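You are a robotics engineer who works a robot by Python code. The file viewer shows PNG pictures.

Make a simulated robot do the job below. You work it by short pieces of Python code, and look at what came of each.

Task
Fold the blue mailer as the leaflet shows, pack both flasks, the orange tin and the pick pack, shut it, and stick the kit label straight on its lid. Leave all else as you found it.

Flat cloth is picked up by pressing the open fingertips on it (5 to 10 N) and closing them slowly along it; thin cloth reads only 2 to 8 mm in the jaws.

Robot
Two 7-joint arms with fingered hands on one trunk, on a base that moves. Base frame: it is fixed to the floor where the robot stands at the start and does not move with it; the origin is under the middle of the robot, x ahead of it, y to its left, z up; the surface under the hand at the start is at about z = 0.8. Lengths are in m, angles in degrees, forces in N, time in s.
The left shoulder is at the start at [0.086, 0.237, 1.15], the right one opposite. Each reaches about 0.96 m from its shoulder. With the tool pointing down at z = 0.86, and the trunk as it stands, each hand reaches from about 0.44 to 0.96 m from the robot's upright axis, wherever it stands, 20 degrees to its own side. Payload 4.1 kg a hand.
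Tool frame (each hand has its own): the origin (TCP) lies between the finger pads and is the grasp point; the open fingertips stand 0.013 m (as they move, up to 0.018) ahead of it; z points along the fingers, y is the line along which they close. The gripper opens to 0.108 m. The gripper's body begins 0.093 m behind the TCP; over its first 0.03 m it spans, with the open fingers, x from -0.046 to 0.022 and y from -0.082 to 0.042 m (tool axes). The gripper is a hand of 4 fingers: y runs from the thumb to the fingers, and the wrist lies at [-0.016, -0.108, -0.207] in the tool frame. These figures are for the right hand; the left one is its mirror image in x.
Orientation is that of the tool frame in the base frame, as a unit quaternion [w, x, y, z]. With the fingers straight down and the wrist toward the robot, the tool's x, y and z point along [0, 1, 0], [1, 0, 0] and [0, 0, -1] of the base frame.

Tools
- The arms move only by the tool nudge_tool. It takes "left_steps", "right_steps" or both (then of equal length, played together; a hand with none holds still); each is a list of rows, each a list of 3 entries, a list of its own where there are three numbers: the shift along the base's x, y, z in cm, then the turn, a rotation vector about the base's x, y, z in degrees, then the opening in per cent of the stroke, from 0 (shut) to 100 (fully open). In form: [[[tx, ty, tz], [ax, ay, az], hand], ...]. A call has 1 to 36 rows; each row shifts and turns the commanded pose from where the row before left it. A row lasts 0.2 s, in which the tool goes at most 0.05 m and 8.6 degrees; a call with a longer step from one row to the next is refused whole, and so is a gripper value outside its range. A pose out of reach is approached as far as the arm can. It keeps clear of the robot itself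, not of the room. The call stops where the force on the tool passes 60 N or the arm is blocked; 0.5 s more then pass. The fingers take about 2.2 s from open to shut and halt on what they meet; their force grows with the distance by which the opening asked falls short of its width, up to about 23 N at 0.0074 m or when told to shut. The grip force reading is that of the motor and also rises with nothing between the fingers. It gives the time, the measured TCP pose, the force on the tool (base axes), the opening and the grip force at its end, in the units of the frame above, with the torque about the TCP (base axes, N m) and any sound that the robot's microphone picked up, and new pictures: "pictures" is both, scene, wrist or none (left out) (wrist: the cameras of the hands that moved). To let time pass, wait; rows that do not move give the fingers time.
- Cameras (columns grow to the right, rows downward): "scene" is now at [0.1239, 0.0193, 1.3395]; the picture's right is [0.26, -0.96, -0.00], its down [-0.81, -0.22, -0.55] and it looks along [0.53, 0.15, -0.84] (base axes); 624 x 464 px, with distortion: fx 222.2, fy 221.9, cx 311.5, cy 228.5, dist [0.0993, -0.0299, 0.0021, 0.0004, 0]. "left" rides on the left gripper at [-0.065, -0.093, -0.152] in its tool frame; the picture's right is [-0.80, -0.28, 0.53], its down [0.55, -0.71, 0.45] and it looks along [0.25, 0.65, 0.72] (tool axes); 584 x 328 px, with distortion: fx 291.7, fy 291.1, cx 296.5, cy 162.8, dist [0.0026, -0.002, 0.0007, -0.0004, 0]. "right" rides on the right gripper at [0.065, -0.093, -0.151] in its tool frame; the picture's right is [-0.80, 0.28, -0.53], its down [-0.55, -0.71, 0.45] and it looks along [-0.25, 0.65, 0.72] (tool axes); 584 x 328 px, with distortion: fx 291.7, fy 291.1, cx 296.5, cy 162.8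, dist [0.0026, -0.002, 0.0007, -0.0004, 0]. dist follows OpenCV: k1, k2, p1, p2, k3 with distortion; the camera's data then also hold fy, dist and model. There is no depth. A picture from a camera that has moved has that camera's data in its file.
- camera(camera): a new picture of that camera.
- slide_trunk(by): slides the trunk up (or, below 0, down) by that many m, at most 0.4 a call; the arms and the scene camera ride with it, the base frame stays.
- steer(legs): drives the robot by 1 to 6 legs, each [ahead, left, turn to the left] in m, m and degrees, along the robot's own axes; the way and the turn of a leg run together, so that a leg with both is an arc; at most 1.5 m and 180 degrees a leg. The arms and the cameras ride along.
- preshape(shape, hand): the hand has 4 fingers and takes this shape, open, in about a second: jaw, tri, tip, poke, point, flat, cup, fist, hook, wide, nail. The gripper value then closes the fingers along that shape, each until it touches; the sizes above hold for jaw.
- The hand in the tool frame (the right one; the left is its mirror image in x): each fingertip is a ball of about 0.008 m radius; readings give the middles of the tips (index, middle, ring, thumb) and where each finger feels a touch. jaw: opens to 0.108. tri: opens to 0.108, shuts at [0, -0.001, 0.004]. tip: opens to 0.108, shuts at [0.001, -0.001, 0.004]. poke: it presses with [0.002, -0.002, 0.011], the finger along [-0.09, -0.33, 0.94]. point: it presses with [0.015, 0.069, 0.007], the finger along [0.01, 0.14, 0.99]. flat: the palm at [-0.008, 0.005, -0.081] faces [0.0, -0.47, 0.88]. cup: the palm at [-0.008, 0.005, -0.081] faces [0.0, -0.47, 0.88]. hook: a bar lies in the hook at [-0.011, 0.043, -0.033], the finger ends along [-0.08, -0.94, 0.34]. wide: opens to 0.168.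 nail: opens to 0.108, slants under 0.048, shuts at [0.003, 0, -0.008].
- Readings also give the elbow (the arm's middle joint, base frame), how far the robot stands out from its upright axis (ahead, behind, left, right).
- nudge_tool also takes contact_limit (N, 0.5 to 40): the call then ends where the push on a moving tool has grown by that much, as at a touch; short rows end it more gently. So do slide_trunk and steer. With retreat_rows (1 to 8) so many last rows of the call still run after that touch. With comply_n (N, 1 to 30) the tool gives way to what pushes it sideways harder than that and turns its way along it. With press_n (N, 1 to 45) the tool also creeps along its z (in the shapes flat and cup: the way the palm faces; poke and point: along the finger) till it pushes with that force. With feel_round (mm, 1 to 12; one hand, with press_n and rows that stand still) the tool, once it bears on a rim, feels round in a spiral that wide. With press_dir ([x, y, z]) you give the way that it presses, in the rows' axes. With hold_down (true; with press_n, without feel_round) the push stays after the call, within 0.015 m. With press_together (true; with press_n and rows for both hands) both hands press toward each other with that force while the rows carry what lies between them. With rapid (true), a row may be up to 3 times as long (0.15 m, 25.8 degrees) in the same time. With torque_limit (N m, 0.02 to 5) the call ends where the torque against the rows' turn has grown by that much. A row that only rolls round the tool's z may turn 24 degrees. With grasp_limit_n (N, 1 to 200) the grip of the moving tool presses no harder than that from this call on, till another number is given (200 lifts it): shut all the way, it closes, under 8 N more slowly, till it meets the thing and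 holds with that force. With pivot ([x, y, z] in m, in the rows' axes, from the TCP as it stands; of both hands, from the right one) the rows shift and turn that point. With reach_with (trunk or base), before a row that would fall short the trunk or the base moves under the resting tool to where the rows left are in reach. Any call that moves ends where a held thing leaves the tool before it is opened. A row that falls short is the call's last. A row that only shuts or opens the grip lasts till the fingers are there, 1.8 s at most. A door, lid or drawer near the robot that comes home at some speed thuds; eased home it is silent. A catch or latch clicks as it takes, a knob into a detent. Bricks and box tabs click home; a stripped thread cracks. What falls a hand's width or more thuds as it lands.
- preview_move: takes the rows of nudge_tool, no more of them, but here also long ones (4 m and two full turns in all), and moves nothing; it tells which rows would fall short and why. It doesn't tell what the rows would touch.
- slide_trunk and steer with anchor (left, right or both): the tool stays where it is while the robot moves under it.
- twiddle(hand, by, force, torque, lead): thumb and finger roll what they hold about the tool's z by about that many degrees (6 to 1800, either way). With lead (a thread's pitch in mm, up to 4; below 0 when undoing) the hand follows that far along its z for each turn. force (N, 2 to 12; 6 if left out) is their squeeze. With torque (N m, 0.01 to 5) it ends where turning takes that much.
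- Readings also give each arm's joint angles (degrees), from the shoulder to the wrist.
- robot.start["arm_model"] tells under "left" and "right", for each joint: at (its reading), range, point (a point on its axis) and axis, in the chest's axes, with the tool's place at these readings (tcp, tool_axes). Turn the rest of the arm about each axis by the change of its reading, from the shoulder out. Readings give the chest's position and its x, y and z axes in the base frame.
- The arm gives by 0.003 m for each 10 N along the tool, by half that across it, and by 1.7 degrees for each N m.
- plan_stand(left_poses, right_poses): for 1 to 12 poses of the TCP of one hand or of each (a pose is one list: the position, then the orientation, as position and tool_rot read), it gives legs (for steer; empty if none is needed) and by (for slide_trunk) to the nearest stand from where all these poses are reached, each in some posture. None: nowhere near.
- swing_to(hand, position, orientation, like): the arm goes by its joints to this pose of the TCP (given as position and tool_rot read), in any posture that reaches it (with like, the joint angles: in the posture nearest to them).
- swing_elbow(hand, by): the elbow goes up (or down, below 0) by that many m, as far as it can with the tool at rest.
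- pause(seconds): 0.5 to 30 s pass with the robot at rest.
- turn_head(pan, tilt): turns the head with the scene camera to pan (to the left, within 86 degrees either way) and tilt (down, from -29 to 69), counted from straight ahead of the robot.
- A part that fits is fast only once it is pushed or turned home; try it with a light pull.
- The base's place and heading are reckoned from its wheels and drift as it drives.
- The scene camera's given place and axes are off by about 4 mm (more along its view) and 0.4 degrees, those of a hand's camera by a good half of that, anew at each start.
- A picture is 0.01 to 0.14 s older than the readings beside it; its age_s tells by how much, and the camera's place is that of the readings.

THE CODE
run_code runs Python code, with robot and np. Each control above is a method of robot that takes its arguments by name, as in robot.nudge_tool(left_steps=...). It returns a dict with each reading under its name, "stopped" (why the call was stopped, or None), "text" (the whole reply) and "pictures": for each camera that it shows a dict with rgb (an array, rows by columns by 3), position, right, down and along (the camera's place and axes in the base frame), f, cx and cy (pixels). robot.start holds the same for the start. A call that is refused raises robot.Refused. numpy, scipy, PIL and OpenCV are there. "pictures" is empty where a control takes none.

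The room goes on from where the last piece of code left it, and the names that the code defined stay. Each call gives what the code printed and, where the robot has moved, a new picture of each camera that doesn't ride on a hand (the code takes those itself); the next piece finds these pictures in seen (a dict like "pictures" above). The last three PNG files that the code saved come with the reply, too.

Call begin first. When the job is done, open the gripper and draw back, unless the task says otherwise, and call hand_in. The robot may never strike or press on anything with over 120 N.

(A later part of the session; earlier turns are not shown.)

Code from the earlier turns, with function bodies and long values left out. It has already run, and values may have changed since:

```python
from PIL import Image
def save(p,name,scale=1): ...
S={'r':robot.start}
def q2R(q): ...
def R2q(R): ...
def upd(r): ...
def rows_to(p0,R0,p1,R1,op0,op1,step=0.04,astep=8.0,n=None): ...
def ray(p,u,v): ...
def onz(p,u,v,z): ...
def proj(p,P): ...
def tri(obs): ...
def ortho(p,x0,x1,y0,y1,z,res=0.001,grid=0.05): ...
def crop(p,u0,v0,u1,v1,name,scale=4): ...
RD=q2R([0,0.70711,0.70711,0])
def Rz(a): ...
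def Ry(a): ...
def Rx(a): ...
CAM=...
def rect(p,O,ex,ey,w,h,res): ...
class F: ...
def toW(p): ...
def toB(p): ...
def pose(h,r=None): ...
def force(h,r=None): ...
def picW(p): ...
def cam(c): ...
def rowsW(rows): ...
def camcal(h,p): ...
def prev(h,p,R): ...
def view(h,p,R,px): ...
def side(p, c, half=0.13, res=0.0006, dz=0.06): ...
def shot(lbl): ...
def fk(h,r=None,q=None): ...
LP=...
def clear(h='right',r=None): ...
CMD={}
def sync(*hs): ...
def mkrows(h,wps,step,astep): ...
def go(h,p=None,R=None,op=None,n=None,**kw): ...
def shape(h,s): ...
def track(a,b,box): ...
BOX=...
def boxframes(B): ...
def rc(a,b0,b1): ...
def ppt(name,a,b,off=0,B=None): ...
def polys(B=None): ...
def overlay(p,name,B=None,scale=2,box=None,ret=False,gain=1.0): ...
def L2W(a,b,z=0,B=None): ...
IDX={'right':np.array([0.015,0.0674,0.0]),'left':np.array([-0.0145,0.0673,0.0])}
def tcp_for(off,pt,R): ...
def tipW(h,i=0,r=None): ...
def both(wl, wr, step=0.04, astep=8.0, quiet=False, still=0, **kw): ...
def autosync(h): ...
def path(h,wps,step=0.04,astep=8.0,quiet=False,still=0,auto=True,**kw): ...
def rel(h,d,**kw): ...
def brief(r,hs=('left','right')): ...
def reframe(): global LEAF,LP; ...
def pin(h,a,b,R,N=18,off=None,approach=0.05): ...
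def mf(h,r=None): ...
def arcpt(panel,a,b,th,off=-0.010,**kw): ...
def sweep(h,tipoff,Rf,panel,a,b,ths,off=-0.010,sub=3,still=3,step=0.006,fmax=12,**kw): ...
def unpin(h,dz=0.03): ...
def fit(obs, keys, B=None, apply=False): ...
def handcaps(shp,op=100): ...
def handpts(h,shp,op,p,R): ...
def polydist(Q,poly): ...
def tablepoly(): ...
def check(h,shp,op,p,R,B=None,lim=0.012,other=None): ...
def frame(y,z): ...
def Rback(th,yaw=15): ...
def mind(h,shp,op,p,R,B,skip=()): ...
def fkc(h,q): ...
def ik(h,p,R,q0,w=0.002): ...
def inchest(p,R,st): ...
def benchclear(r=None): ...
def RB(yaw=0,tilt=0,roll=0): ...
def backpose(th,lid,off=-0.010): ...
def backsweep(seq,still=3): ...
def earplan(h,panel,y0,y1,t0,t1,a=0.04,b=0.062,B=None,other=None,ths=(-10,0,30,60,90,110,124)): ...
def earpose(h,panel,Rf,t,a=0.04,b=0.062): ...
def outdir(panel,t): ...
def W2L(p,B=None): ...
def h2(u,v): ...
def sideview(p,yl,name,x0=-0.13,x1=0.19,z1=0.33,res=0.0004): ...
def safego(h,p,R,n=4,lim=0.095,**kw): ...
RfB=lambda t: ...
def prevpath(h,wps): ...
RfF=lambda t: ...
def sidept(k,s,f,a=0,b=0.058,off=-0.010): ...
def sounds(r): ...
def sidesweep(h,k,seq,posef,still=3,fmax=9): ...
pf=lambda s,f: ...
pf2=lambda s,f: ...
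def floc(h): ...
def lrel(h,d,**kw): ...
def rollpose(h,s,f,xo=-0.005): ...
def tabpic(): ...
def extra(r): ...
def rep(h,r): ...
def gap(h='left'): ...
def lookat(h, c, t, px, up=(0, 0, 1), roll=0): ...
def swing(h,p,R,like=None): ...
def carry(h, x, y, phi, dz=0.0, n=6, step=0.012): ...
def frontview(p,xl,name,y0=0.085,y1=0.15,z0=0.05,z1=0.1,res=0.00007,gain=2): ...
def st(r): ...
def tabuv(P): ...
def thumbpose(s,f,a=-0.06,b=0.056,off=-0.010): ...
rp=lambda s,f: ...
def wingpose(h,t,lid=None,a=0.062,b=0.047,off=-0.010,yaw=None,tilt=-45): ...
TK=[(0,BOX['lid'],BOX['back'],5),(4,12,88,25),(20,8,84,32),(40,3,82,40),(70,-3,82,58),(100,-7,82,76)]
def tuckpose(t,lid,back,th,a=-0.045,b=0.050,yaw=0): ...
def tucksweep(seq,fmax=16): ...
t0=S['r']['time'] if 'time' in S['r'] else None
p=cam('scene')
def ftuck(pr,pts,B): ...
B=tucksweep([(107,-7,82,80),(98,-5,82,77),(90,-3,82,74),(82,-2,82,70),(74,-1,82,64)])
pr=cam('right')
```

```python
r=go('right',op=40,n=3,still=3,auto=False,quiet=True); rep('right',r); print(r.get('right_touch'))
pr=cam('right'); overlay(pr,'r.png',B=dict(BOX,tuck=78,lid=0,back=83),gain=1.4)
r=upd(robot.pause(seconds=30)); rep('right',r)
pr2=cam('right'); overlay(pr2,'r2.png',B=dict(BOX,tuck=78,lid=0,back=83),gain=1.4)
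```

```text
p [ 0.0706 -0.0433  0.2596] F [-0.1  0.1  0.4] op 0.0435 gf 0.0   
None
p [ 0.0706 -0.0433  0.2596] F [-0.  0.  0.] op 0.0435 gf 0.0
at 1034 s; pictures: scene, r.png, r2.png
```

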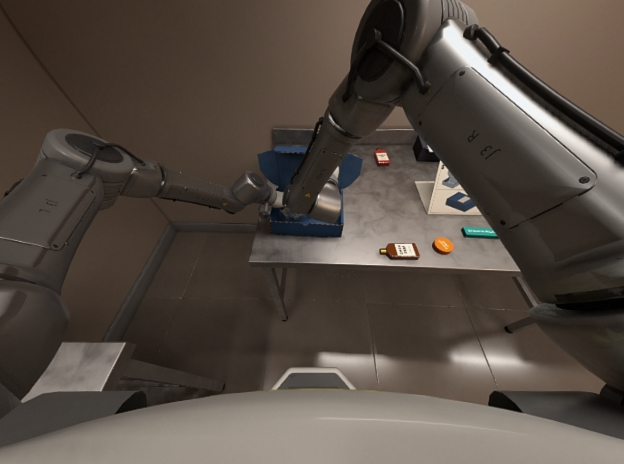

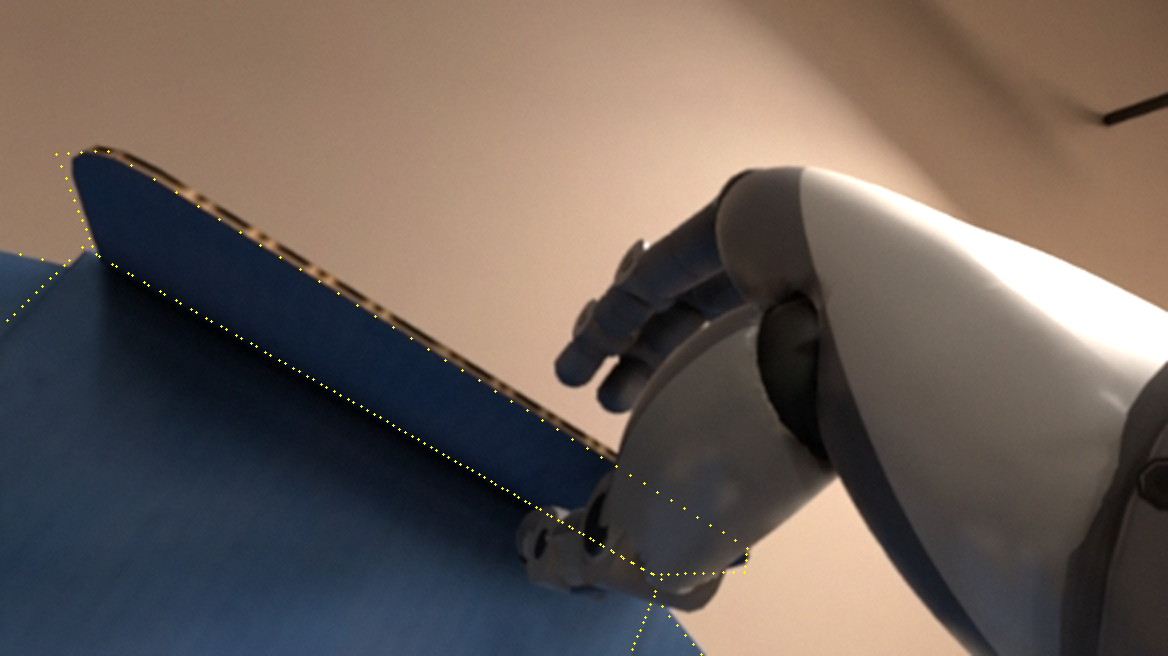

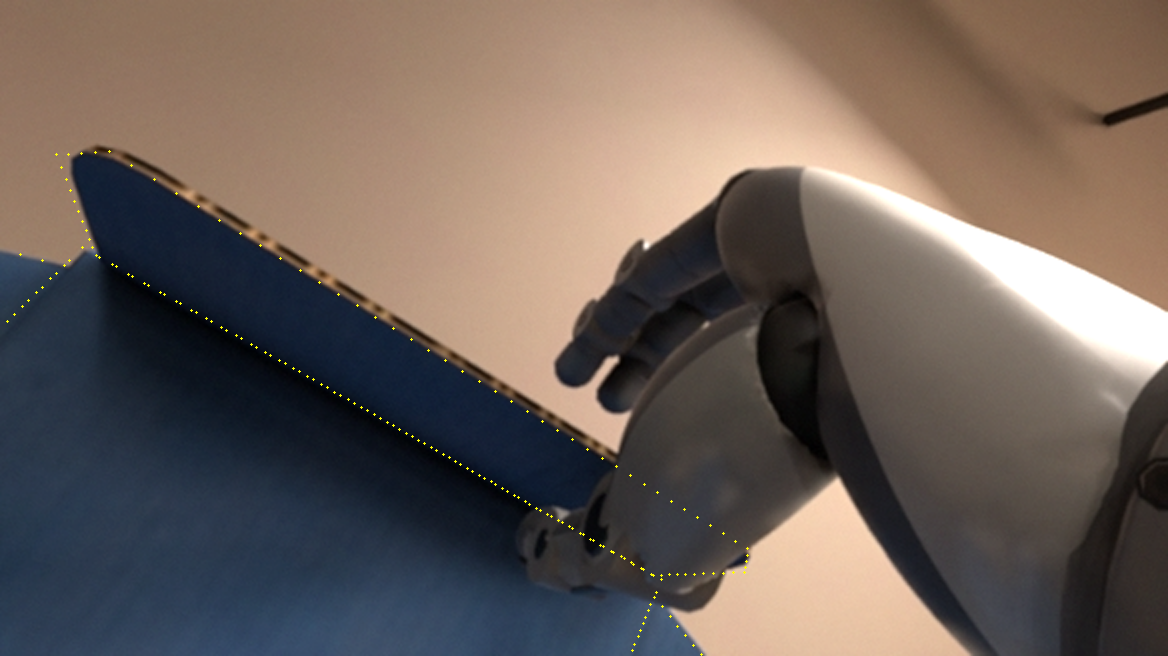

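```python
p_,R_,B=tuckpose(78,0,83,66); go('right',p_,R_,quiet=True,auto=False,step=0.01)
r=go('right',op=0,n=3,still=6,auto=False,quiet=True); rep('right',r)
B=tucksweep([(78,0,83,66),(65,0,84,57),(55,0,85,50),(45,0,86,42)])
pr=cam('right'); overlay(pr,'r.png',B=B,gain=1.4)
B=tucksweep([(45,0,86,42),(58,0,85,52),(70,0,84,60)])
r=go('right',op=40,n=3,still=3,auto=False,quiet=True); rep('right',r); print(r.get('right_touch'))
pr2=cam('right'); overlay(pr2,'r2.png',B=dict(BOX,tuck=70,lid=0,back=84),gain=1.4)
```

```text
p [ 0.0617 -0.0424  0.2561] F [-0.  -0.1  0.8] op 0.0000 gf 23.1   
(65, 0, 84, 57) [ 0.1 -0.9 -0.8] [-0.04 -0.04  0.04] 0.0 [113.8, 11.6, -133.5, 97.4, -158.5, 90.0, -28.0] 0.43 
(55, 0, 85, 50) [ 0.3  0.4 -1.2] [ 0.03 -0.04  0.01] 0.0 [116.6, 15.0, -131.3, 98.3, -154.3, 81.7, -31.3] 0.43 
(45, 0, 86, 42) [ 1.  -0.5 -2.6] [ 0.04 -0.02  0.  ] 0.0 [119.3, 18.8, -129.5, 97.7, -148.9, 71.4, -36.4] 0.43 
(58, 0, 85, 52) [ 0.  -0.1  0.1] [ 0.   -0.03  0.01] 0.0 [115.9, 14.3, -131.5, 98.5, -155.4, 84.2, -30.2] 0.43 
(70, 0, 84, 60) [-0.3 -0.6  1.4] [ 0.   -0.04  0.02] 0.0 [112.4, 10.2, -134.0, 96.9, -159.6, 93.9, -26.9] 0.43 
p [ 0.0608 -0.0427  0.264 ] F [-0.2 -0.1  0.1] op 0.0444 gf 0.0   
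None
at 1052 s; pictures: scene, r.png, r2.png
```

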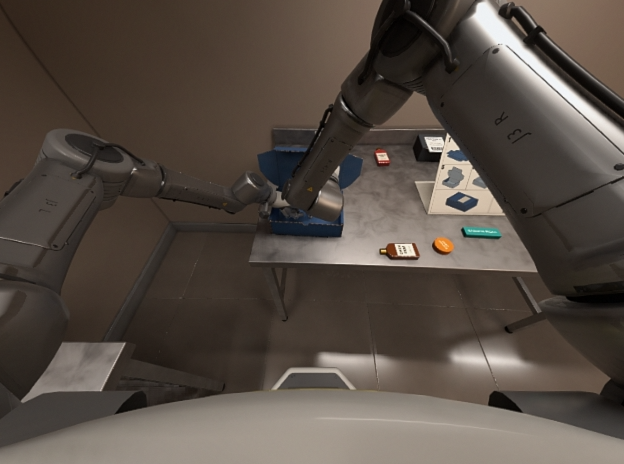

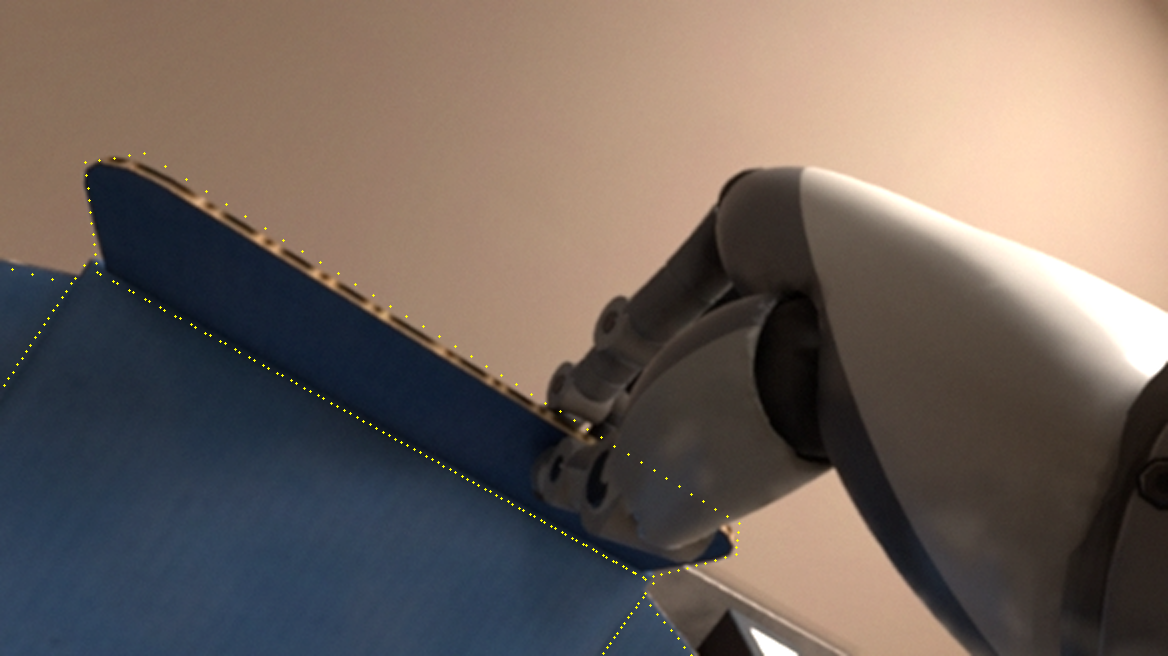

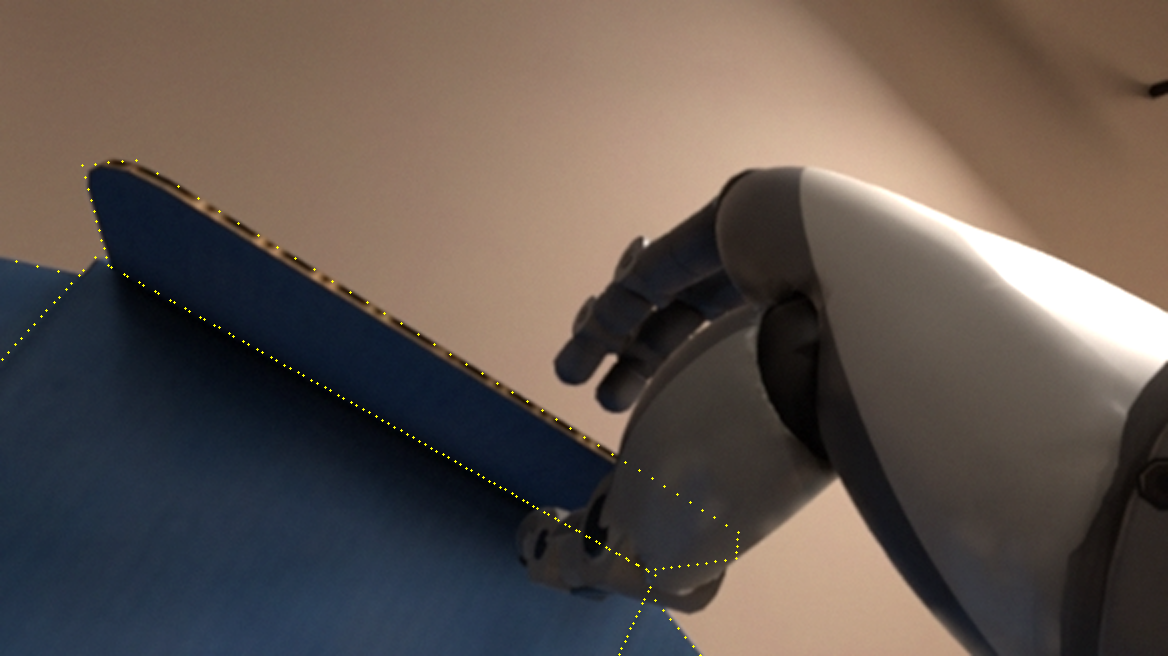

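```python
BOX.update(tuck=72,lid=0,back=84)
R_=CMD['right'][1]
r=go('right',CMD['right'][0]-0.07*R_.apply([0,0,1]),R_,quiet=True,auto=False); rep('right',r)
r=go('right',L2W(-0.06,-0.17,0.32),RB(10,-15),quiet=True); print(r['right_joint angles'],clear())
shape('right','point')
def wingpose(h,t,lid=None,a=0.064,b=0.048,off=-0.010,yaw=None,tilt=-45):
    k='R' if h=='right' else 'L'; sg=1 if h=='right' else -1
    if lid is None: lid=BOX['lid']+np.interp(t,[0,35,70,90,110],[0,14,9,2,-3])
    if yaw is None: yaw=np.interp(t,[0,50,100],[98,88,75])
    R=RB(sg*yaw,tilt); B=dict(BOX,lid=lid); B['w'+k]=t
    return tcp_for(IDX[h],ppt('w'+k,a,b,off,B),R),R,B
p0,R0,B=wingpose('right',0,off=-0.025)
pa=p0+Rz(BOX['phi']).apply([0,-0.06,0.04])
print(W2L(pa),check('right','point',100,pa,R0,lim=0.03),'|',check('right','point',100,p0,R0,lim=0.03))
pb=p0+Rz(BOX['phi']).apply([-0.1,-0.07,0.12])
print(prevpath('right',[(pb,R0),(pa,R0),(p0,R0)]+[wingpose('right',t)[:2] for t in (30,60,90,115)]))
print(LP.min(0),LP.max(0), pa, pa+R0.apply([-0.016,-0.108,-0.207]))
```

```text
p [ 0.0006 -0.0434  0.2985] F [-0.5  0.5  0.1] op 0.0444 gf 0.1   
[136.3, 48.1, -137.2, 121.1, -136.5, 38.4, -57.9] 0.3871061738579668
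[ 0.1424 -0.2671  0.1305]  | wR/index1 14, wR/index2 15, wR/index0 21
right hand would fall short: row 2, 3, 4 (row 2: joint 5 at its end (1 is at the shoulder); short by 0.129 m and 1.0 degrees; another posture of the arm reaches the last pose; with reach_with the robot looks for a place from which the rows are in reach)
[ 0.6943 -0.8777  0.8   ] [ 0.8499 -0.4455  1.07  ] [ 0.803  -0.2546  0.9305] [ 0.8359 -0.4754  1.0005]
at 1056 s; pictures: scene
```

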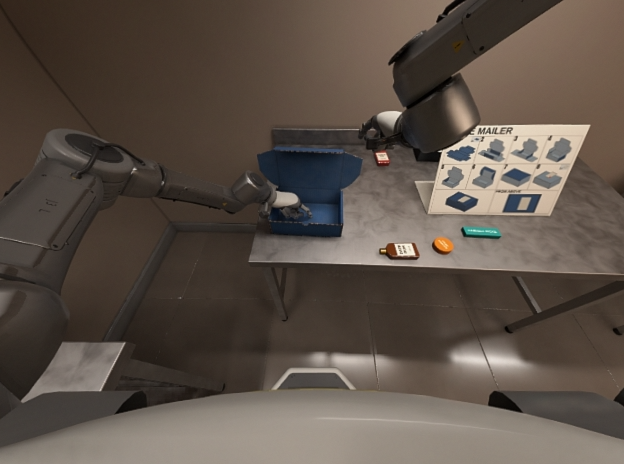

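```python
go('right',[0.5,-0.2,1.12],Rz(10)*RD,quiet=True)
swing('right',[0.45,-0.25,1.08],Rz(10)*RD,like=[70,65,-45,125,-105,90,-115])
unpin('left',0.09)
lrel('left',[-0.03,0.03,0.02])
def grabwall(h,z=0.03,x=-0.01):
    sg=1 if h=='left' else -1; R_=RB(-90*sg,2)
    go(h,L2W(x-0.02,sg*0.121,0.125),R_,quiet=True)
    if S['r'][h+'_shape']!='jaw': shape(h,'jaw')
    go(h,L2W(x,sg*0.121,0.105),R_,op=36,quiet=True,still=3)
    r=go(h,L2W(x,sg*0.121,z),R_,quiet=True,step=0.015,contact_limit=4); rep(h,r)
    if r['stopped']: return False
    r=go(h,op=0,n=2,still=6,grasp_limit_n=20,auto=False,quiet=True); rep(h,r); print(gap(h)); return True
def letwall(h):
    r=go(h,op=32,n=2,still=4,grasp_limit_n=200,auto=False,quiet=True)
    r=lrel(h,[-0.012,0,0.085],step=0.02); r=lrel(h,[-0.03,0,0.02],step=0.02); rep(h,r)
print(check('left','jaw',100,L2W(-0.03,0.121,0.125),RB(-90,2),lim=0.03))
if grabwall('left'):
    for t in [(0.67,0.03,-20),(0.655,0.04,-39)]:
        r=carry('left',*t)
        if r is None or r['stopped']: break
p=cam('scene'); overlay(p,'s.png',box=(200,110,440,310),scale=4)
```

```text
None [53.3, 86.3, -40.7, 137.1, -111.0, 72.3, -121.8] 0.41542704596581015

p [-0.0091  0.1201  0.0316] F [ 0.4 -0.3 -0.2] op 0.0386 gf 0.1   
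p [-0.0092  0.1201  0.0316] F [-0.2 -0.2 -0. ] op 0.0045 gf 20.3   
[0.1138 0.1122 0.1131 0.1336]
t=1076.7 stopped=None
 left p=[0.701  0.1458 0.8317] rv=[   1.7    0.6 -110.1] F=[-0.9  0.1  0.6] T=[ 0.01 -0.02  0.06] op=0.0043 gf=19.9
  left_mean force: [-0.12 -0.05 -0.12]
  left_touch: [[-0.0099, 0.002, 0.0037], [0.0089, 0.0006, 0.0043], [0.0272, -0.0004, 0.0], [-0.0014, -0.0075, 0.0031]]
left hand would fall short: row 4, 5, 6 (row 4: joint 3 at its end (1 is at the shoulder); short by 0.004 m and 2.0 degrees; the last pose is in reach with the trunk moved by -0.1 m; with reach_with the robot looks for a place from which the rows are in reach)
at 1077 s; pictures: scene, s.png
```

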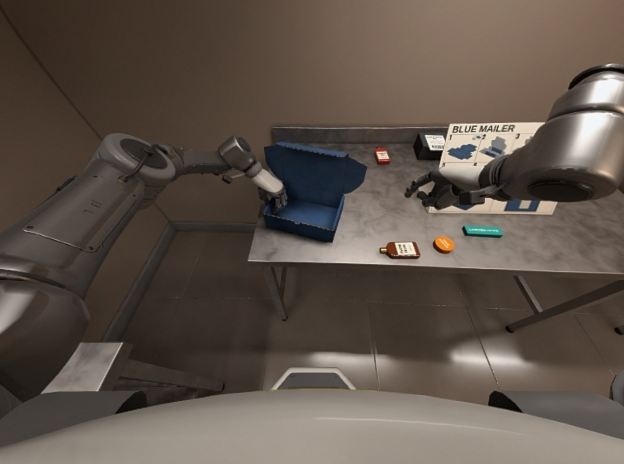

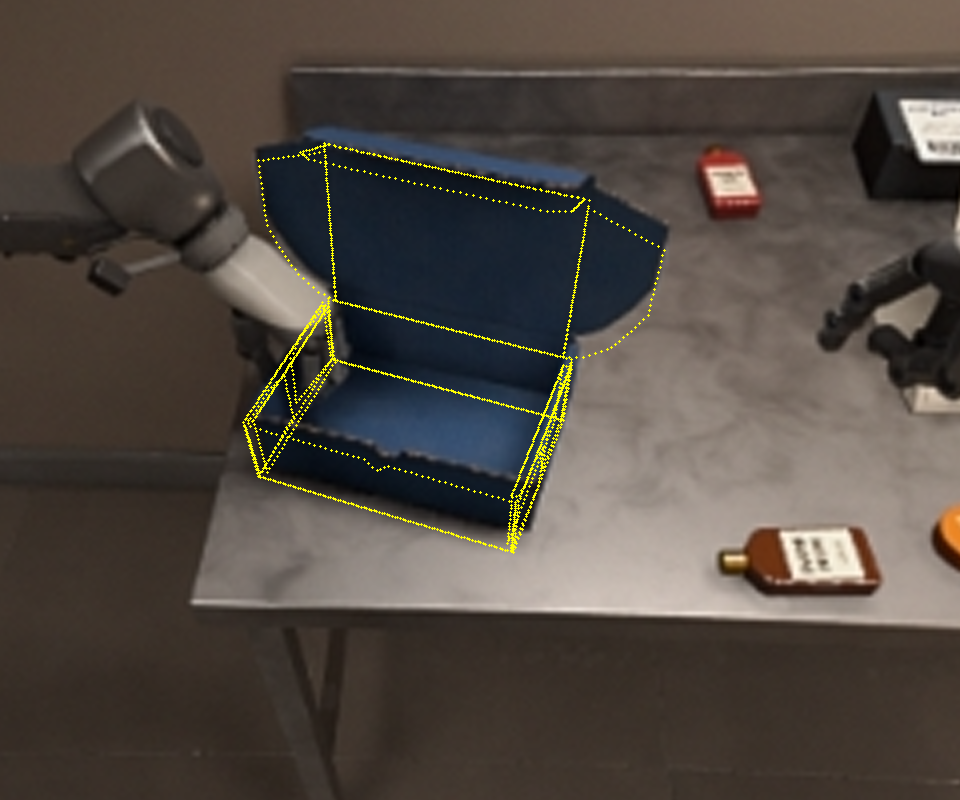

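```python
r=carry('left',0.615,0.05,-37)
if r is None: r=carry('left',0.605,0.05,-34)
letwall('left')
BOX['phi']+=3; BOX['x']+=0.006
shape('left','point')
RP=RB(-50); go('left',tcp_for(IDX['left'],L2W(-0.03,0.02,0.14),RP),RP,quiet=True)
pL=cam('left'); pr=cam('right'); overlay(pL,'l.png',gain=1.4); overlay(pr,'r.png',gain=1.4)
```

```text
t=1078.8 stopped=None
 left p=[0.6805 0.1512 0.8339] rv=[   1.9    0.9 -127.2] F=[ 0.  -0.9  1.1] T=[0.03 0.01 0.02] op=0.0042 gf=20.2
  left_mean force: [-0.14 -0.03 -0.29]
  left_touch: [[-0.0072, 0.0032, 0.0038], [0.0092, 0.0015, 0.0039], [0.0274, -0.0012, -0.0004], [0.0, -0.007, 0.0029]]
p [-0.0502  0.1205  0.138 ] F [ 0.   0.4 -0.5] op 0.0347 gf 0.0
at 1087 s; pictures: scene, l.png, r.png
```

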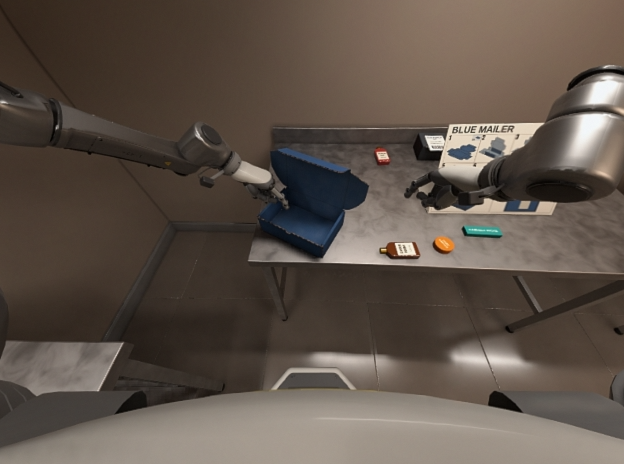

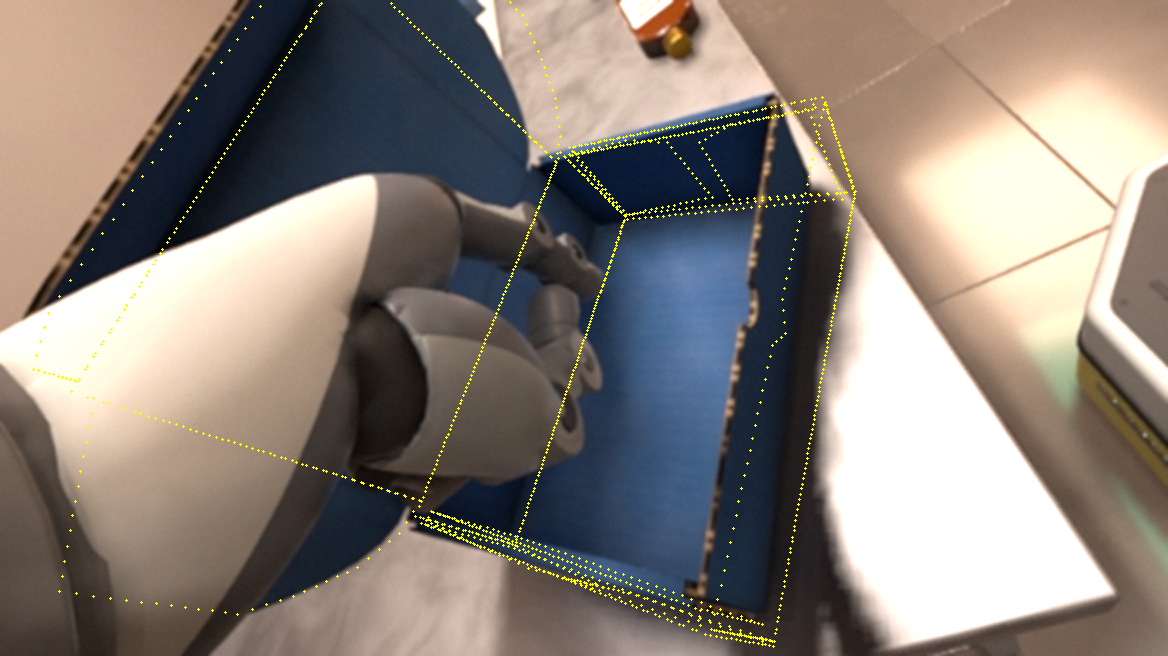

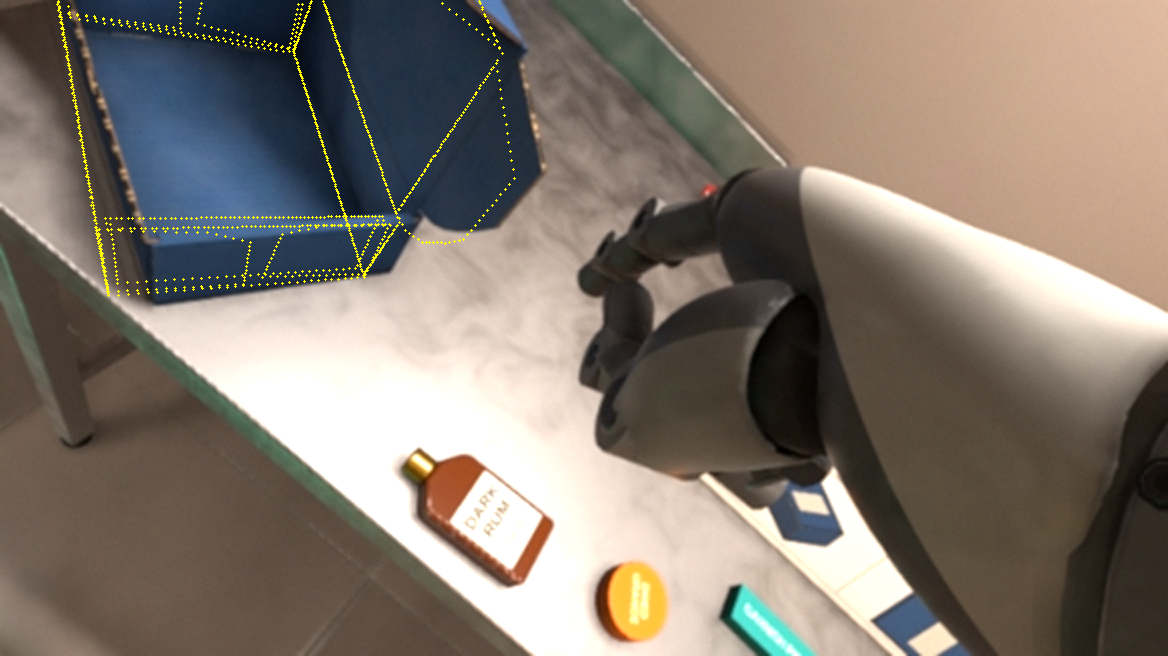

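```python
obs=[(pL,(775,98),'front',-0.122,0.0745),(pL,(700,593),'front',0.122,0.0745),(pL,(528,168),'lid',-0.114,0.0),(pL,(411,506),'lid',0.114,0.0),
(pr,(147,240),'front',-0.122,0.0745),(pr,(157,302),'base',-0.124,-0.0815),(pr,(391,272),'base',-0.124,0.0815),(pr,(420,214),'lid',-0.114,0),(pr,(543,170),'wR',0.128,0.065),(pr,(524,52),'lid',-0.114,0.157)]
o=fit(obs,['x','y','phi','back','lid'],apply=True)
RP=RB(-52); pp=tcp_for(IDX['left'],L2W(0.005,-0.012,0.011),RP); print(check('left','point',100,pp,RP,lim=0.025))
p0,R0,B=wingpose('right',0,off=-0.025)
pa=p0+Rz(BOX['phi']).apply([0,-0.05,0.03]); pb=p0+Rz(BOX['phi']).apply([-0.08,-0.07,0.10])
for p_ in (pb,pa,p0):
    wr=p_+R0.apply([-0.016,-0.108,-0.207]); print(p_,wr,np.linalg.norm(LP-wr,axis=1).min())
print(prevpath('right',[(pb,R0),(pa,R0),(p0,R0)]+[wingpose('right',t)[:2] for t in (30,60,90,115)]))
for t in (0,30,60,90,115):
    p_,R_,B=wingpose('right',t); print(t,check('right','point',100,p_,R_,B=B,other=('left','point',100,pp,RP)))
```

```text
{'x': 0.6319, 'y': 0.0388, 'phi': -29.964, 'back': 85.1824, 'lid': 0.7282} res mm [2.4 0.8 2.5 1.5 2.4 0.7 0.3 3.7 1.8 0.1]
base/index2 1, table/index2 3, base/index1 14, table/index1 16, front/thumb0 23
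[ 0.5445 -0.2307  0.9916] [ 0.476  -0.4432  1.0616] 0.32987397574969657
[ 0.6238 -0.2533  0.9216] [ 0.5553 -0.4658  0.9916] 0.22664403303134853
[ 0.6487 -0.21    0.8916] [ 0.5803 -0.4225  0.9616] 0.19337243833474285
every row is in reach
0 wR/index1 -1, wR/index2 -1, wR/index0 10
30 wR/index2 -0, wR/index1 5
60 wR/index2 -0, wR/index1 8
90 wR/index2 -1, wR/index1 9
115 wR/index2 -1, wR/index1 10
at 1087 s; pictures: scene
```

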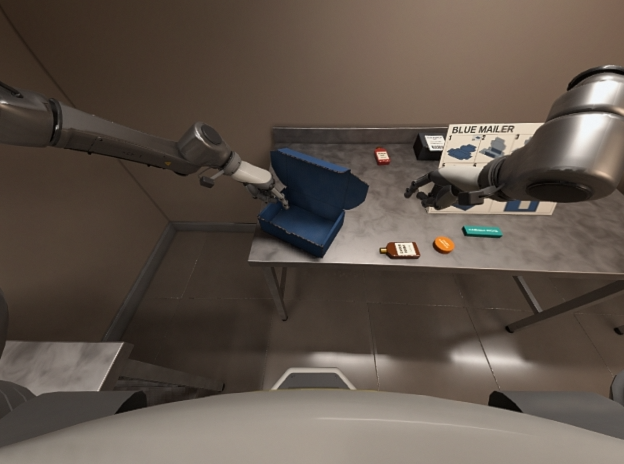

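```python
r=pin('left',0.005,-0.012,RP,N=20,approach=0.12)
safego('right',pb,R0); safego('right',pa,R0,n=2); r=go('right',p0,R0,quiet=True,step=0.012); rep('right',r)
def wingsweep(h,ts,fmax=9,still=2,**kw):
    for i in range(1,len(ts)):
        n=max(1,int(abs(ts[i]-ts[i-1])/5))
        r=path(h,[wingpose(h,t,**kw)[:2] for t in np.linspace(ts[i-1],ts[i],n+1)[1:]],step=0.008,astep=4,quiet=True,still=still,auto=False)
        print(ts[i],np.round(floc(h),1),r.get(h+'_touch'),'%.2f'%(clear() if h=='right' else benchclear()),r['stopped'] or '')
        if r['stopped'] or np.linalg.norm(mf(h))>fmax: break
    return wingpose(h,ts[i],**kw)[2]
go('right',*wingpose('right',0)[:2],quiet=True,step=0.008)
B=wingsweep('right',[0,20,40,60])
p=cam('scene'); overlay(p,'s.png',B=B,box=(200,110,440,310),scale=4)
pr=cam('right'); overlay(pr,'r.png',B=B,gain=1.4)
```

```text
t=1093.2 stopped=None
 left p=[0.6373 0.0934 0.8046] rv=[ -1.7  -1.7 -82.3] F=[-0.5  5.8 15.7] T=[-1.23  0.1  -0.11] op=0.1038 gf=0.2
  left_mean force: [-0.1   4.29 11.95]
  left_still pressing with: 20
  left_touch: [[-0.0185, 0.0727, 0.0051], None, None, None]
clear 0.309 [78.4, 78.2, -112.5, 97.7, -139.5, -47.4, -141.5]
clear 0.205 [70.6, 64.7, -109.0, 72.5, -142.3, -57.5, -135.6]
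p [ 0.1387 -0.2065  0.0913] F [-0.5  0.6  0.3] op 0.1039 gf 0.0   
20 [ 1.8 -0.2 -0.4] [[0.0195, 0.0716, 0.0051], None, None, None] 0.24 
40 [ 2.6 -2.  -0.3] [[0.0201, 0.0736, 0.0059], None, None, None] 0.27 
60 [ 1.9 -2.  -0.5] [[0.0198, 0.0725, 0.006], None, None, None] 0.30
at 1107 s; pictures: scene, s.png, r.png
```

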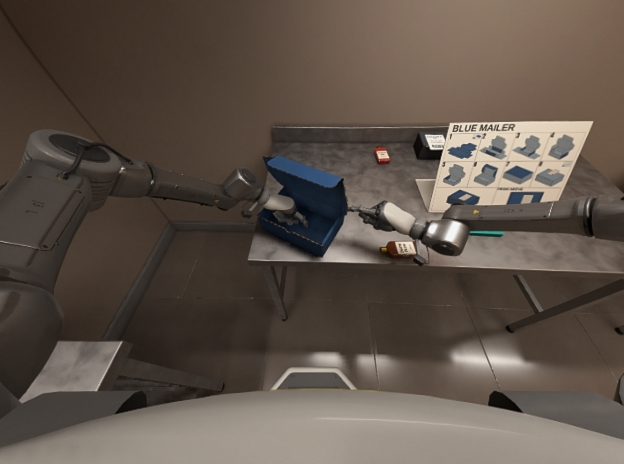

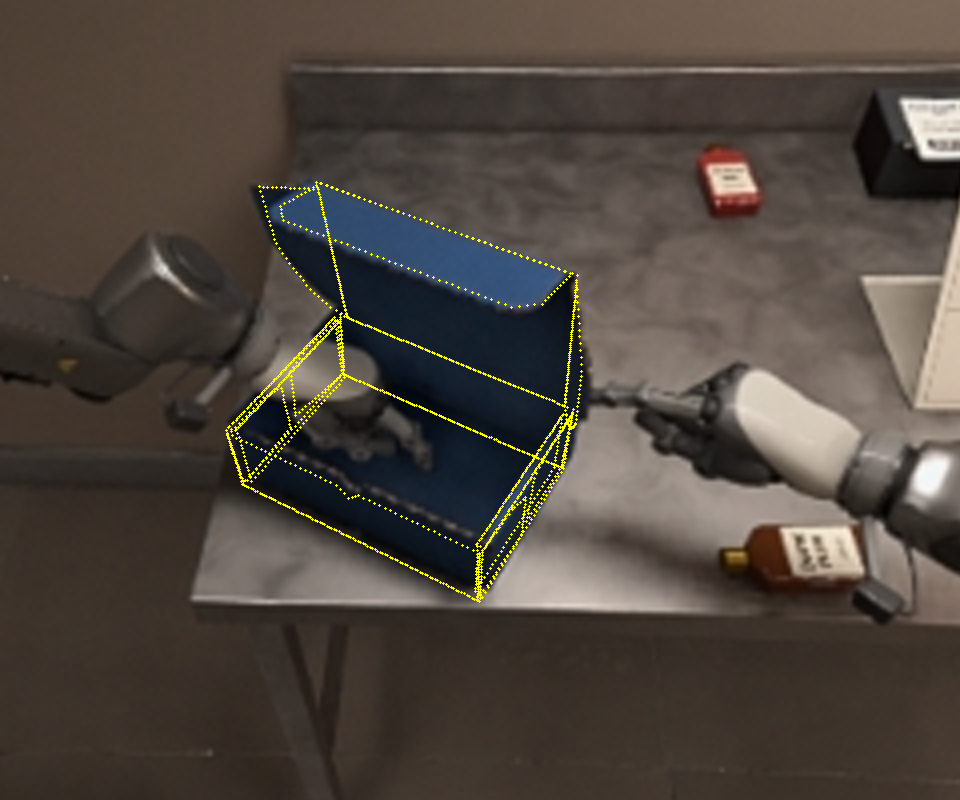

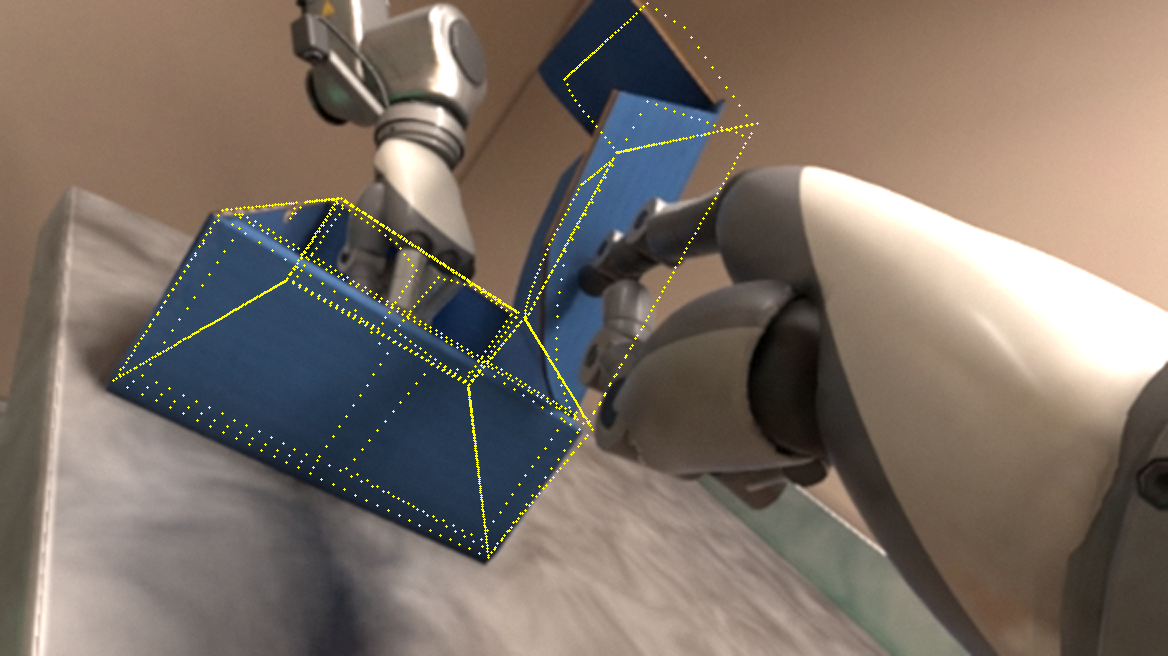

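```python
B=wingsweep('right',[60,80,95,112])
upd(robot.pause(seconds=4))
pr=cam('right'); a=overlay(pr,'r.png',B=B,gain=1.4,ret=True,box=(150,0,420,300))
B=wingsweep('right',[112,95,75],lid=3)
pr=cam('right'); b=overlay(pr,'r.png',B=dict(BOX,wR=88,lid=3),gain=1.4,ret=True,box=(150,0,420,300))
Image.fromarray(np.hstack([a,b])).save('r.png')
p=cam('scene'); overlay(p,'s.png',B=dict(BOX,wR=88,lid=3),box=(200,110,440,310),scale=4)
pL=cam('left'); overlay(pL,'l.png',B=dict(BOX,wR=88,lid=3),gain=1.5)
```

```text
80 [ 0.8 -1.8 -0.2] [[0.0209, 0.0742, 0.0058], None, None, None] 0.32 
95 [-0.3 -2.1  0.2] [[0.0199, 0.0722, 0.0067], None, None, None] 0.33 
112 [-0.5 -3.2 -0.2] [[0.0115, 0.073, 0.0071], None, None, None] 0.34 
95 [ 0.  -0.5 -0. ] [[0.0201, 0.0729, 0.0053], None, None, None] 0.33 
75 [-0.1 -0.1 -0. ] None 0.31
at 1119 s; pictures: scene, r.png, s.png, l.png
```

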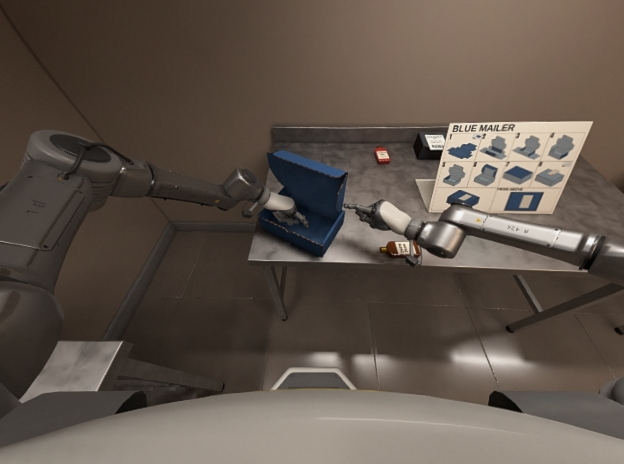

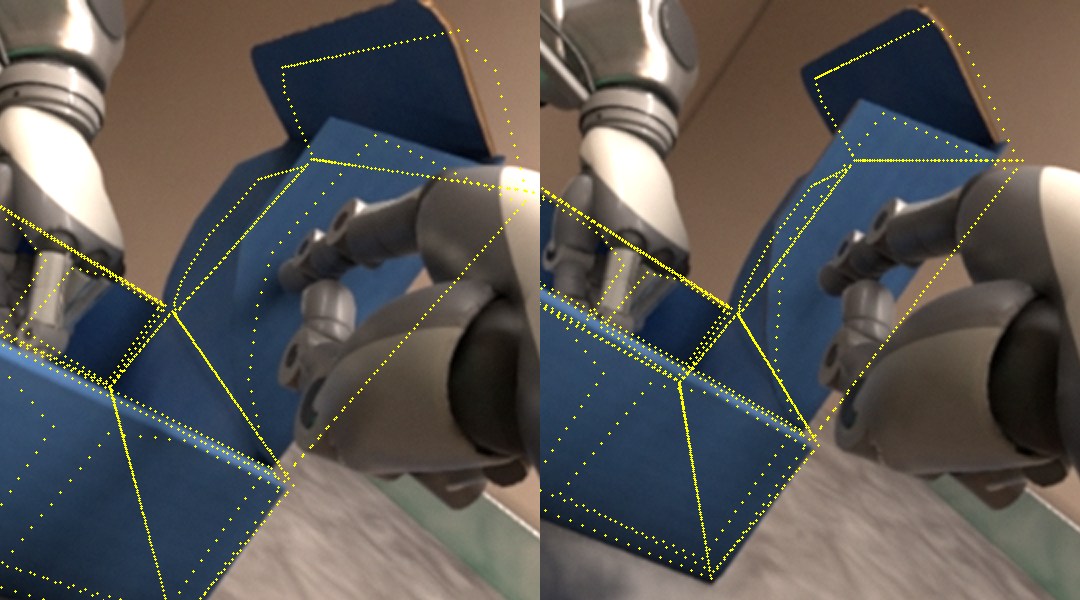

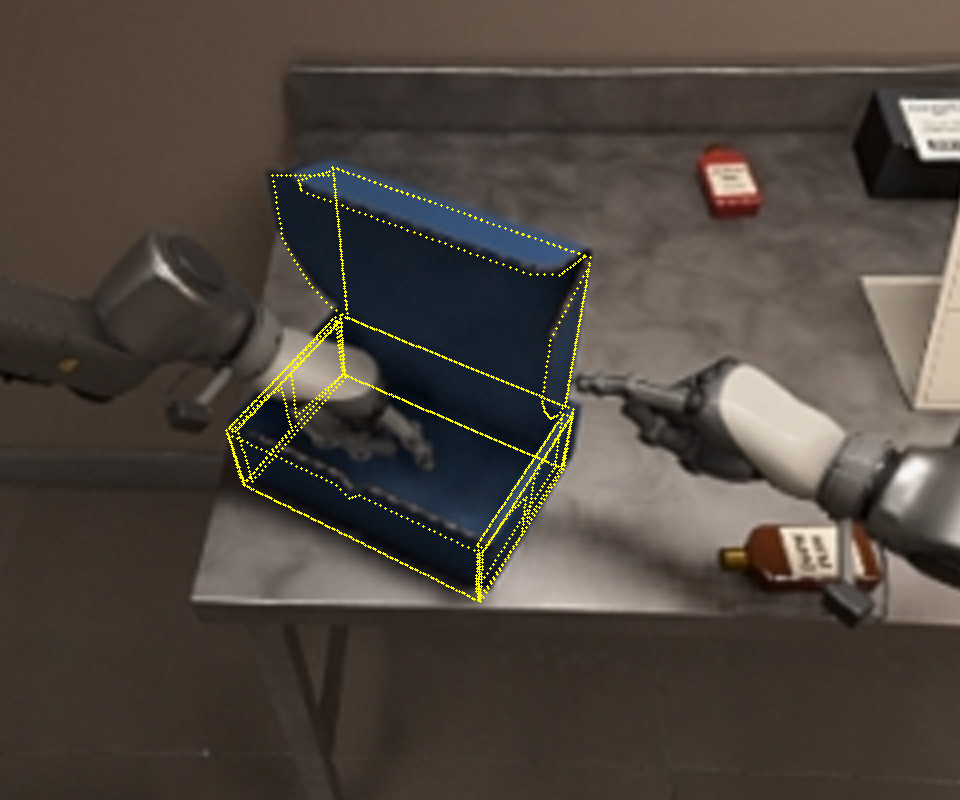

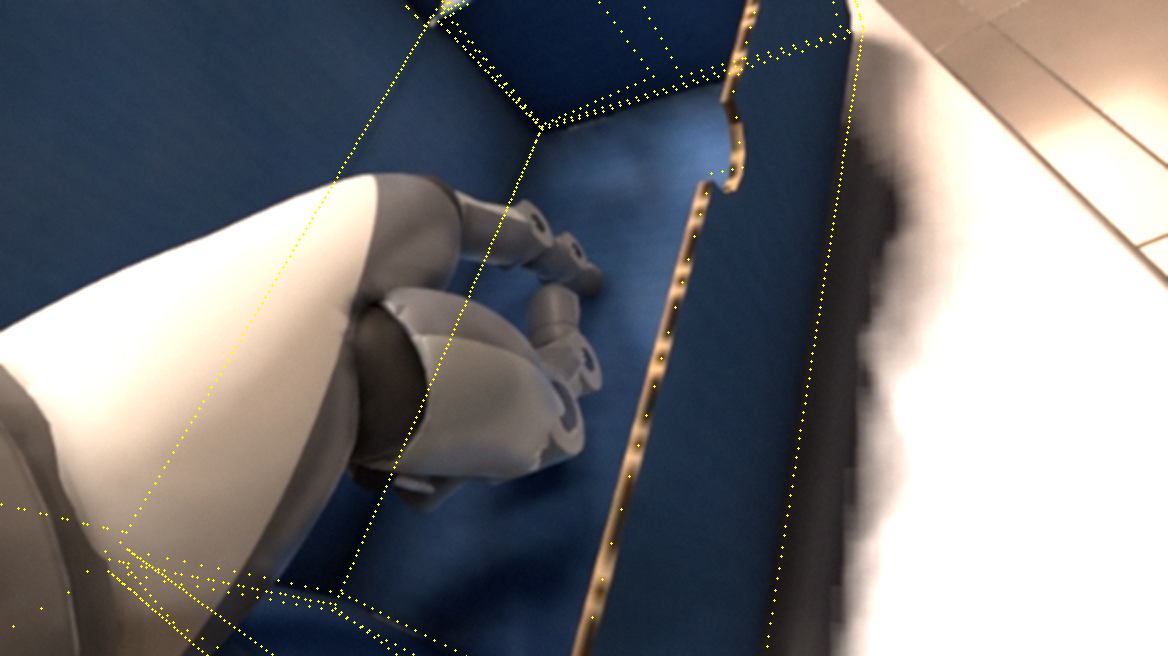

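```python
BOX.update(wR=88,lid=7)
pw,Rw,_=wingpose('right',60,lid=3)
for roll in (0,20,40,-20):
    p_,R_=lookat('right',L2W(-0.20,-0.114,0.22),L2W(0.04,-0.114,0.13),(170,150),roll=roll)
    print(roll,W2L(p_),np.round((Rz(BOX['phi']).inv()*R_*RD.inv()).as_rotvec(degrees=True)),check('right','point',100,p_,R_,lim=0.03,other=('left','point',100,*pose('left'))),prevpath('right',[(pw+Rz(BOX['phi']).apply([-0.04,-0.04,0.04]),Rw),(p_,R_)])[:150])
```

```text
0 [-0.0379 -0.1994  0.1686] [ -7. -39.  -3.]  right hand would fall short: row 2 (row 2: joint 5, 7 at its end (1 is at the shoulder); short by 0.046 m and 50.0 degrees; another posture of the arm
20 [-0.0484 -0.1972  0.1407] [  8. -37. -15.]  right hand would fall short: row 2 (row 2: joint 5, 7 at its end (1 is at the shoulder); short by 0.045 m and 52.0 degrees; another posture of the arm
40 [-0.0579 -0.185   0.1153] [ 24. -35. -28.]  right hand would fall short: row 2 (row 2: joint 5, 7 at its end (1 is at the shoulder); short by 0.05 m and 52.0 degrees; another posture of the arm 
-20 [-0.0279 -0.1912  0.1954] [-23. -39.  11.]  right hand would fall short: row 2 (row 2: joint 5, 7 at its end (1 is at the shoulder); short by 0.053 m and 50.0 degrees; another posture of the arm
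at 1119 s; pictures: scene
```

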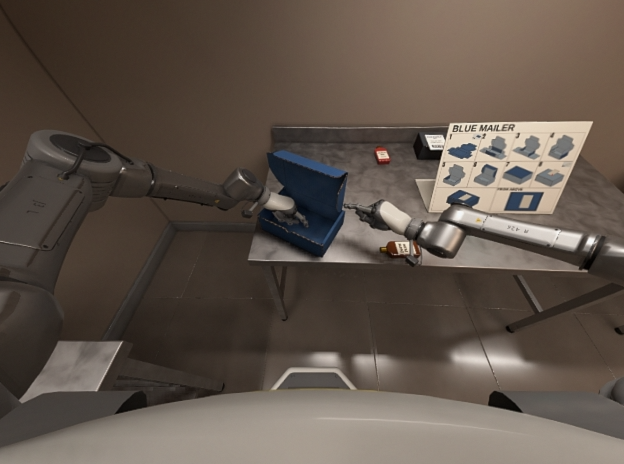

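```python
def prevlong(h,wps,step=0.04,astep=8):
    rows,end,op=mkrows(h,wps,step,astep)
    if len(rows)>36: return 'too long %d'%len(rows)
    r=robot.preview_move(**{h+'_steps':rowsW(rows)}); return r['text'].split('\n'+h+' fingertips')[0]
print(S['r']['right_joint angles'],[j['range'] for j in robot.start['arm_model']['right']['joints']] if 'joints' in robot.start['arm_model']['right'] else robot.start['arm_model']['right'].keys())
co,A=CAM['right']
for yaw,tilt in [(60,-45),(45,-40),(30,-40),(45,-25),(30,-25)]:
    R_=RB(yaw,tilt); p_=L2W(-0.19,-0.125,0.21)-R_.apply(co); c=p_+R_.apply(co)
    pic=dict(pr,position=c,right=R_.apply(A[0]),down=R_.apply(A[1]),along=R_.apply(A[2]))
    print(yaw,tilt,W2L(p_),np.round(proj(pic,[ppt('wR',0.128,0.065),ppt('wR',0.15,0),ppt('wR',0,0)])).tolist(),check('right','point',100,p_,R_,lim=0.03,other=('left','point',100,*pose('left'))),prevlong('right',[(pw+Rz(BOX['phi']).apply([-0.04,-0.04,0.04]),Rw),(p_,R_)])[:100])
```

```text
[38.0, 64.3, -64.5, 98.6, -142.3, -16.5, -152.5] dict_keys(['at', 'range', 'point', 'axis', 'slides', 'tcp', 'tool_axes'])
60 -45 [-0.0457 -0.0076  0.1699] [[520.0, 321.0], [545.0, 290.0], [415.0, 458.0]]  right hand would fall short: row 9 (row 9: joint 5, 7 at its end (1 is at the shoulder); short by 0.
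45 -40 [-0.0232 -0.0519  0.1549] [[438.0, 234.0], [460.0, 209.0], [349.0, 340.0]] tuck/ring0 25, tuck/palm 29 right hand would fall short: row 7, 8 (row 7: joint 5, 7 at its end (1 is at the shoulder); short by
30 -40 [-0.01   -0.0976  0.1549] [[368.0, 181.0], [387.0, 158.0], [290.0, 280.0]] wR/ring0 1, wR/ring1 3, wR/mid0 13, wR/mid1 14, tuck/index0 20, tuck/index1 21, wR/ring2 25 right hand would fall short: row 7, 8, 9 (row 7: joint 5, 7 at its end (1 is at the shoulder); short
45 -25 [-0.0374 -0.0661  0.1128] [[485.0, 186.0], [516.0, 162.0], [377.0, 273.0]] wR/palm 29, wR/ring0 30 right hand would fall short: row 7, 8 (row 7: joint 5, 7 at its end (1 is at the shoulder); short by
30 -25 [-0.0273 -0.1076  0.1128] [[416.0, 125.0], [441.0, 101.0], [326.0, 215.0]] wR/ring0 10, wR/ring1 12, wR/mid0 20, wR/mid1 21 right hand would fall short: row 8, 9, 10 (row 8: joint 5, 7 at its end (1 is at the shoulder); shor
at 1119 s; pictures: scene
```

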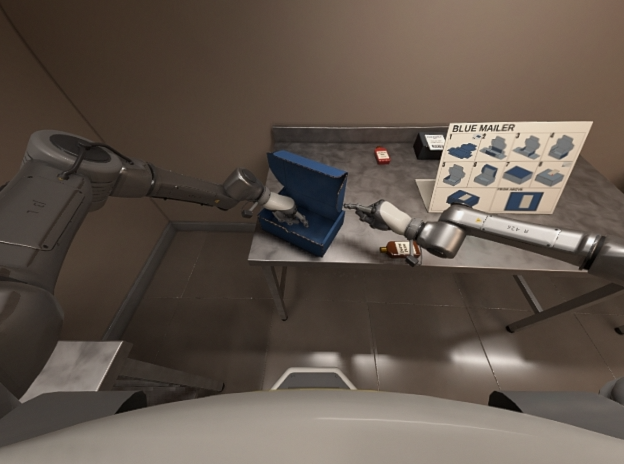

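```python
def probewing(h,b,a=0.095,start=0.008,n=16):
    sg=1 if h=='right' else -1; k='R' if h=='right' else 'L'
    R_=RB(sg*80,-45); B=dict(BOX); B['w'+k]=90
    pt=ppt('w'+k,a,b,-0.011-start,B)
    go(h,tcp_for(IDX[h],pt+Rz(BOX['phi']).apply([0,-sg*0.008,0]),R_),R_,quiet=True,auto=False,step=0.015)
    r=go(h,tcp_for(IDX[h],pt,R_),R_,quiet=True,auto=False,step=0.004)
    for i in range(n):
        t=r.get(h+'_touch')
        if t and t[0]: 
            P=W2L(pose(h)[0]+pose(h)[1].apply(t[0])); print('touch',i,P,W2L(tipW(h)),np.round(floc(h),1)); lrel(h,[0,-sg*0.012,0]); return P
        r=lrel(h,[0,sg*0.001,0])
    print('none',W2L(tipW(h))); lrel(h,[0,-sg*0.016,0])
P1=probewing('right',0.014); P2=probewing('right',0.055,start=0.010)
if P1 is not None and P2 is not None: print('angle',90+np.degrees(np.arctan2(P2[1]-P1[1],P1[0]-P2[0])))
```

```text
touch 9 [ 0.067  -0.1155  0.173 ] [ 0.0705 -0.1235  0.1729] [ 0.3 -0.8  0.3]
touch 9 [ 0.0257 -0.1172  0.1719] [ 0.0297 -0.126   0.1718] [-0.3 -1.2 -0.9]
angle 87.7003328062646
at 1133 s; pictures: scene
```

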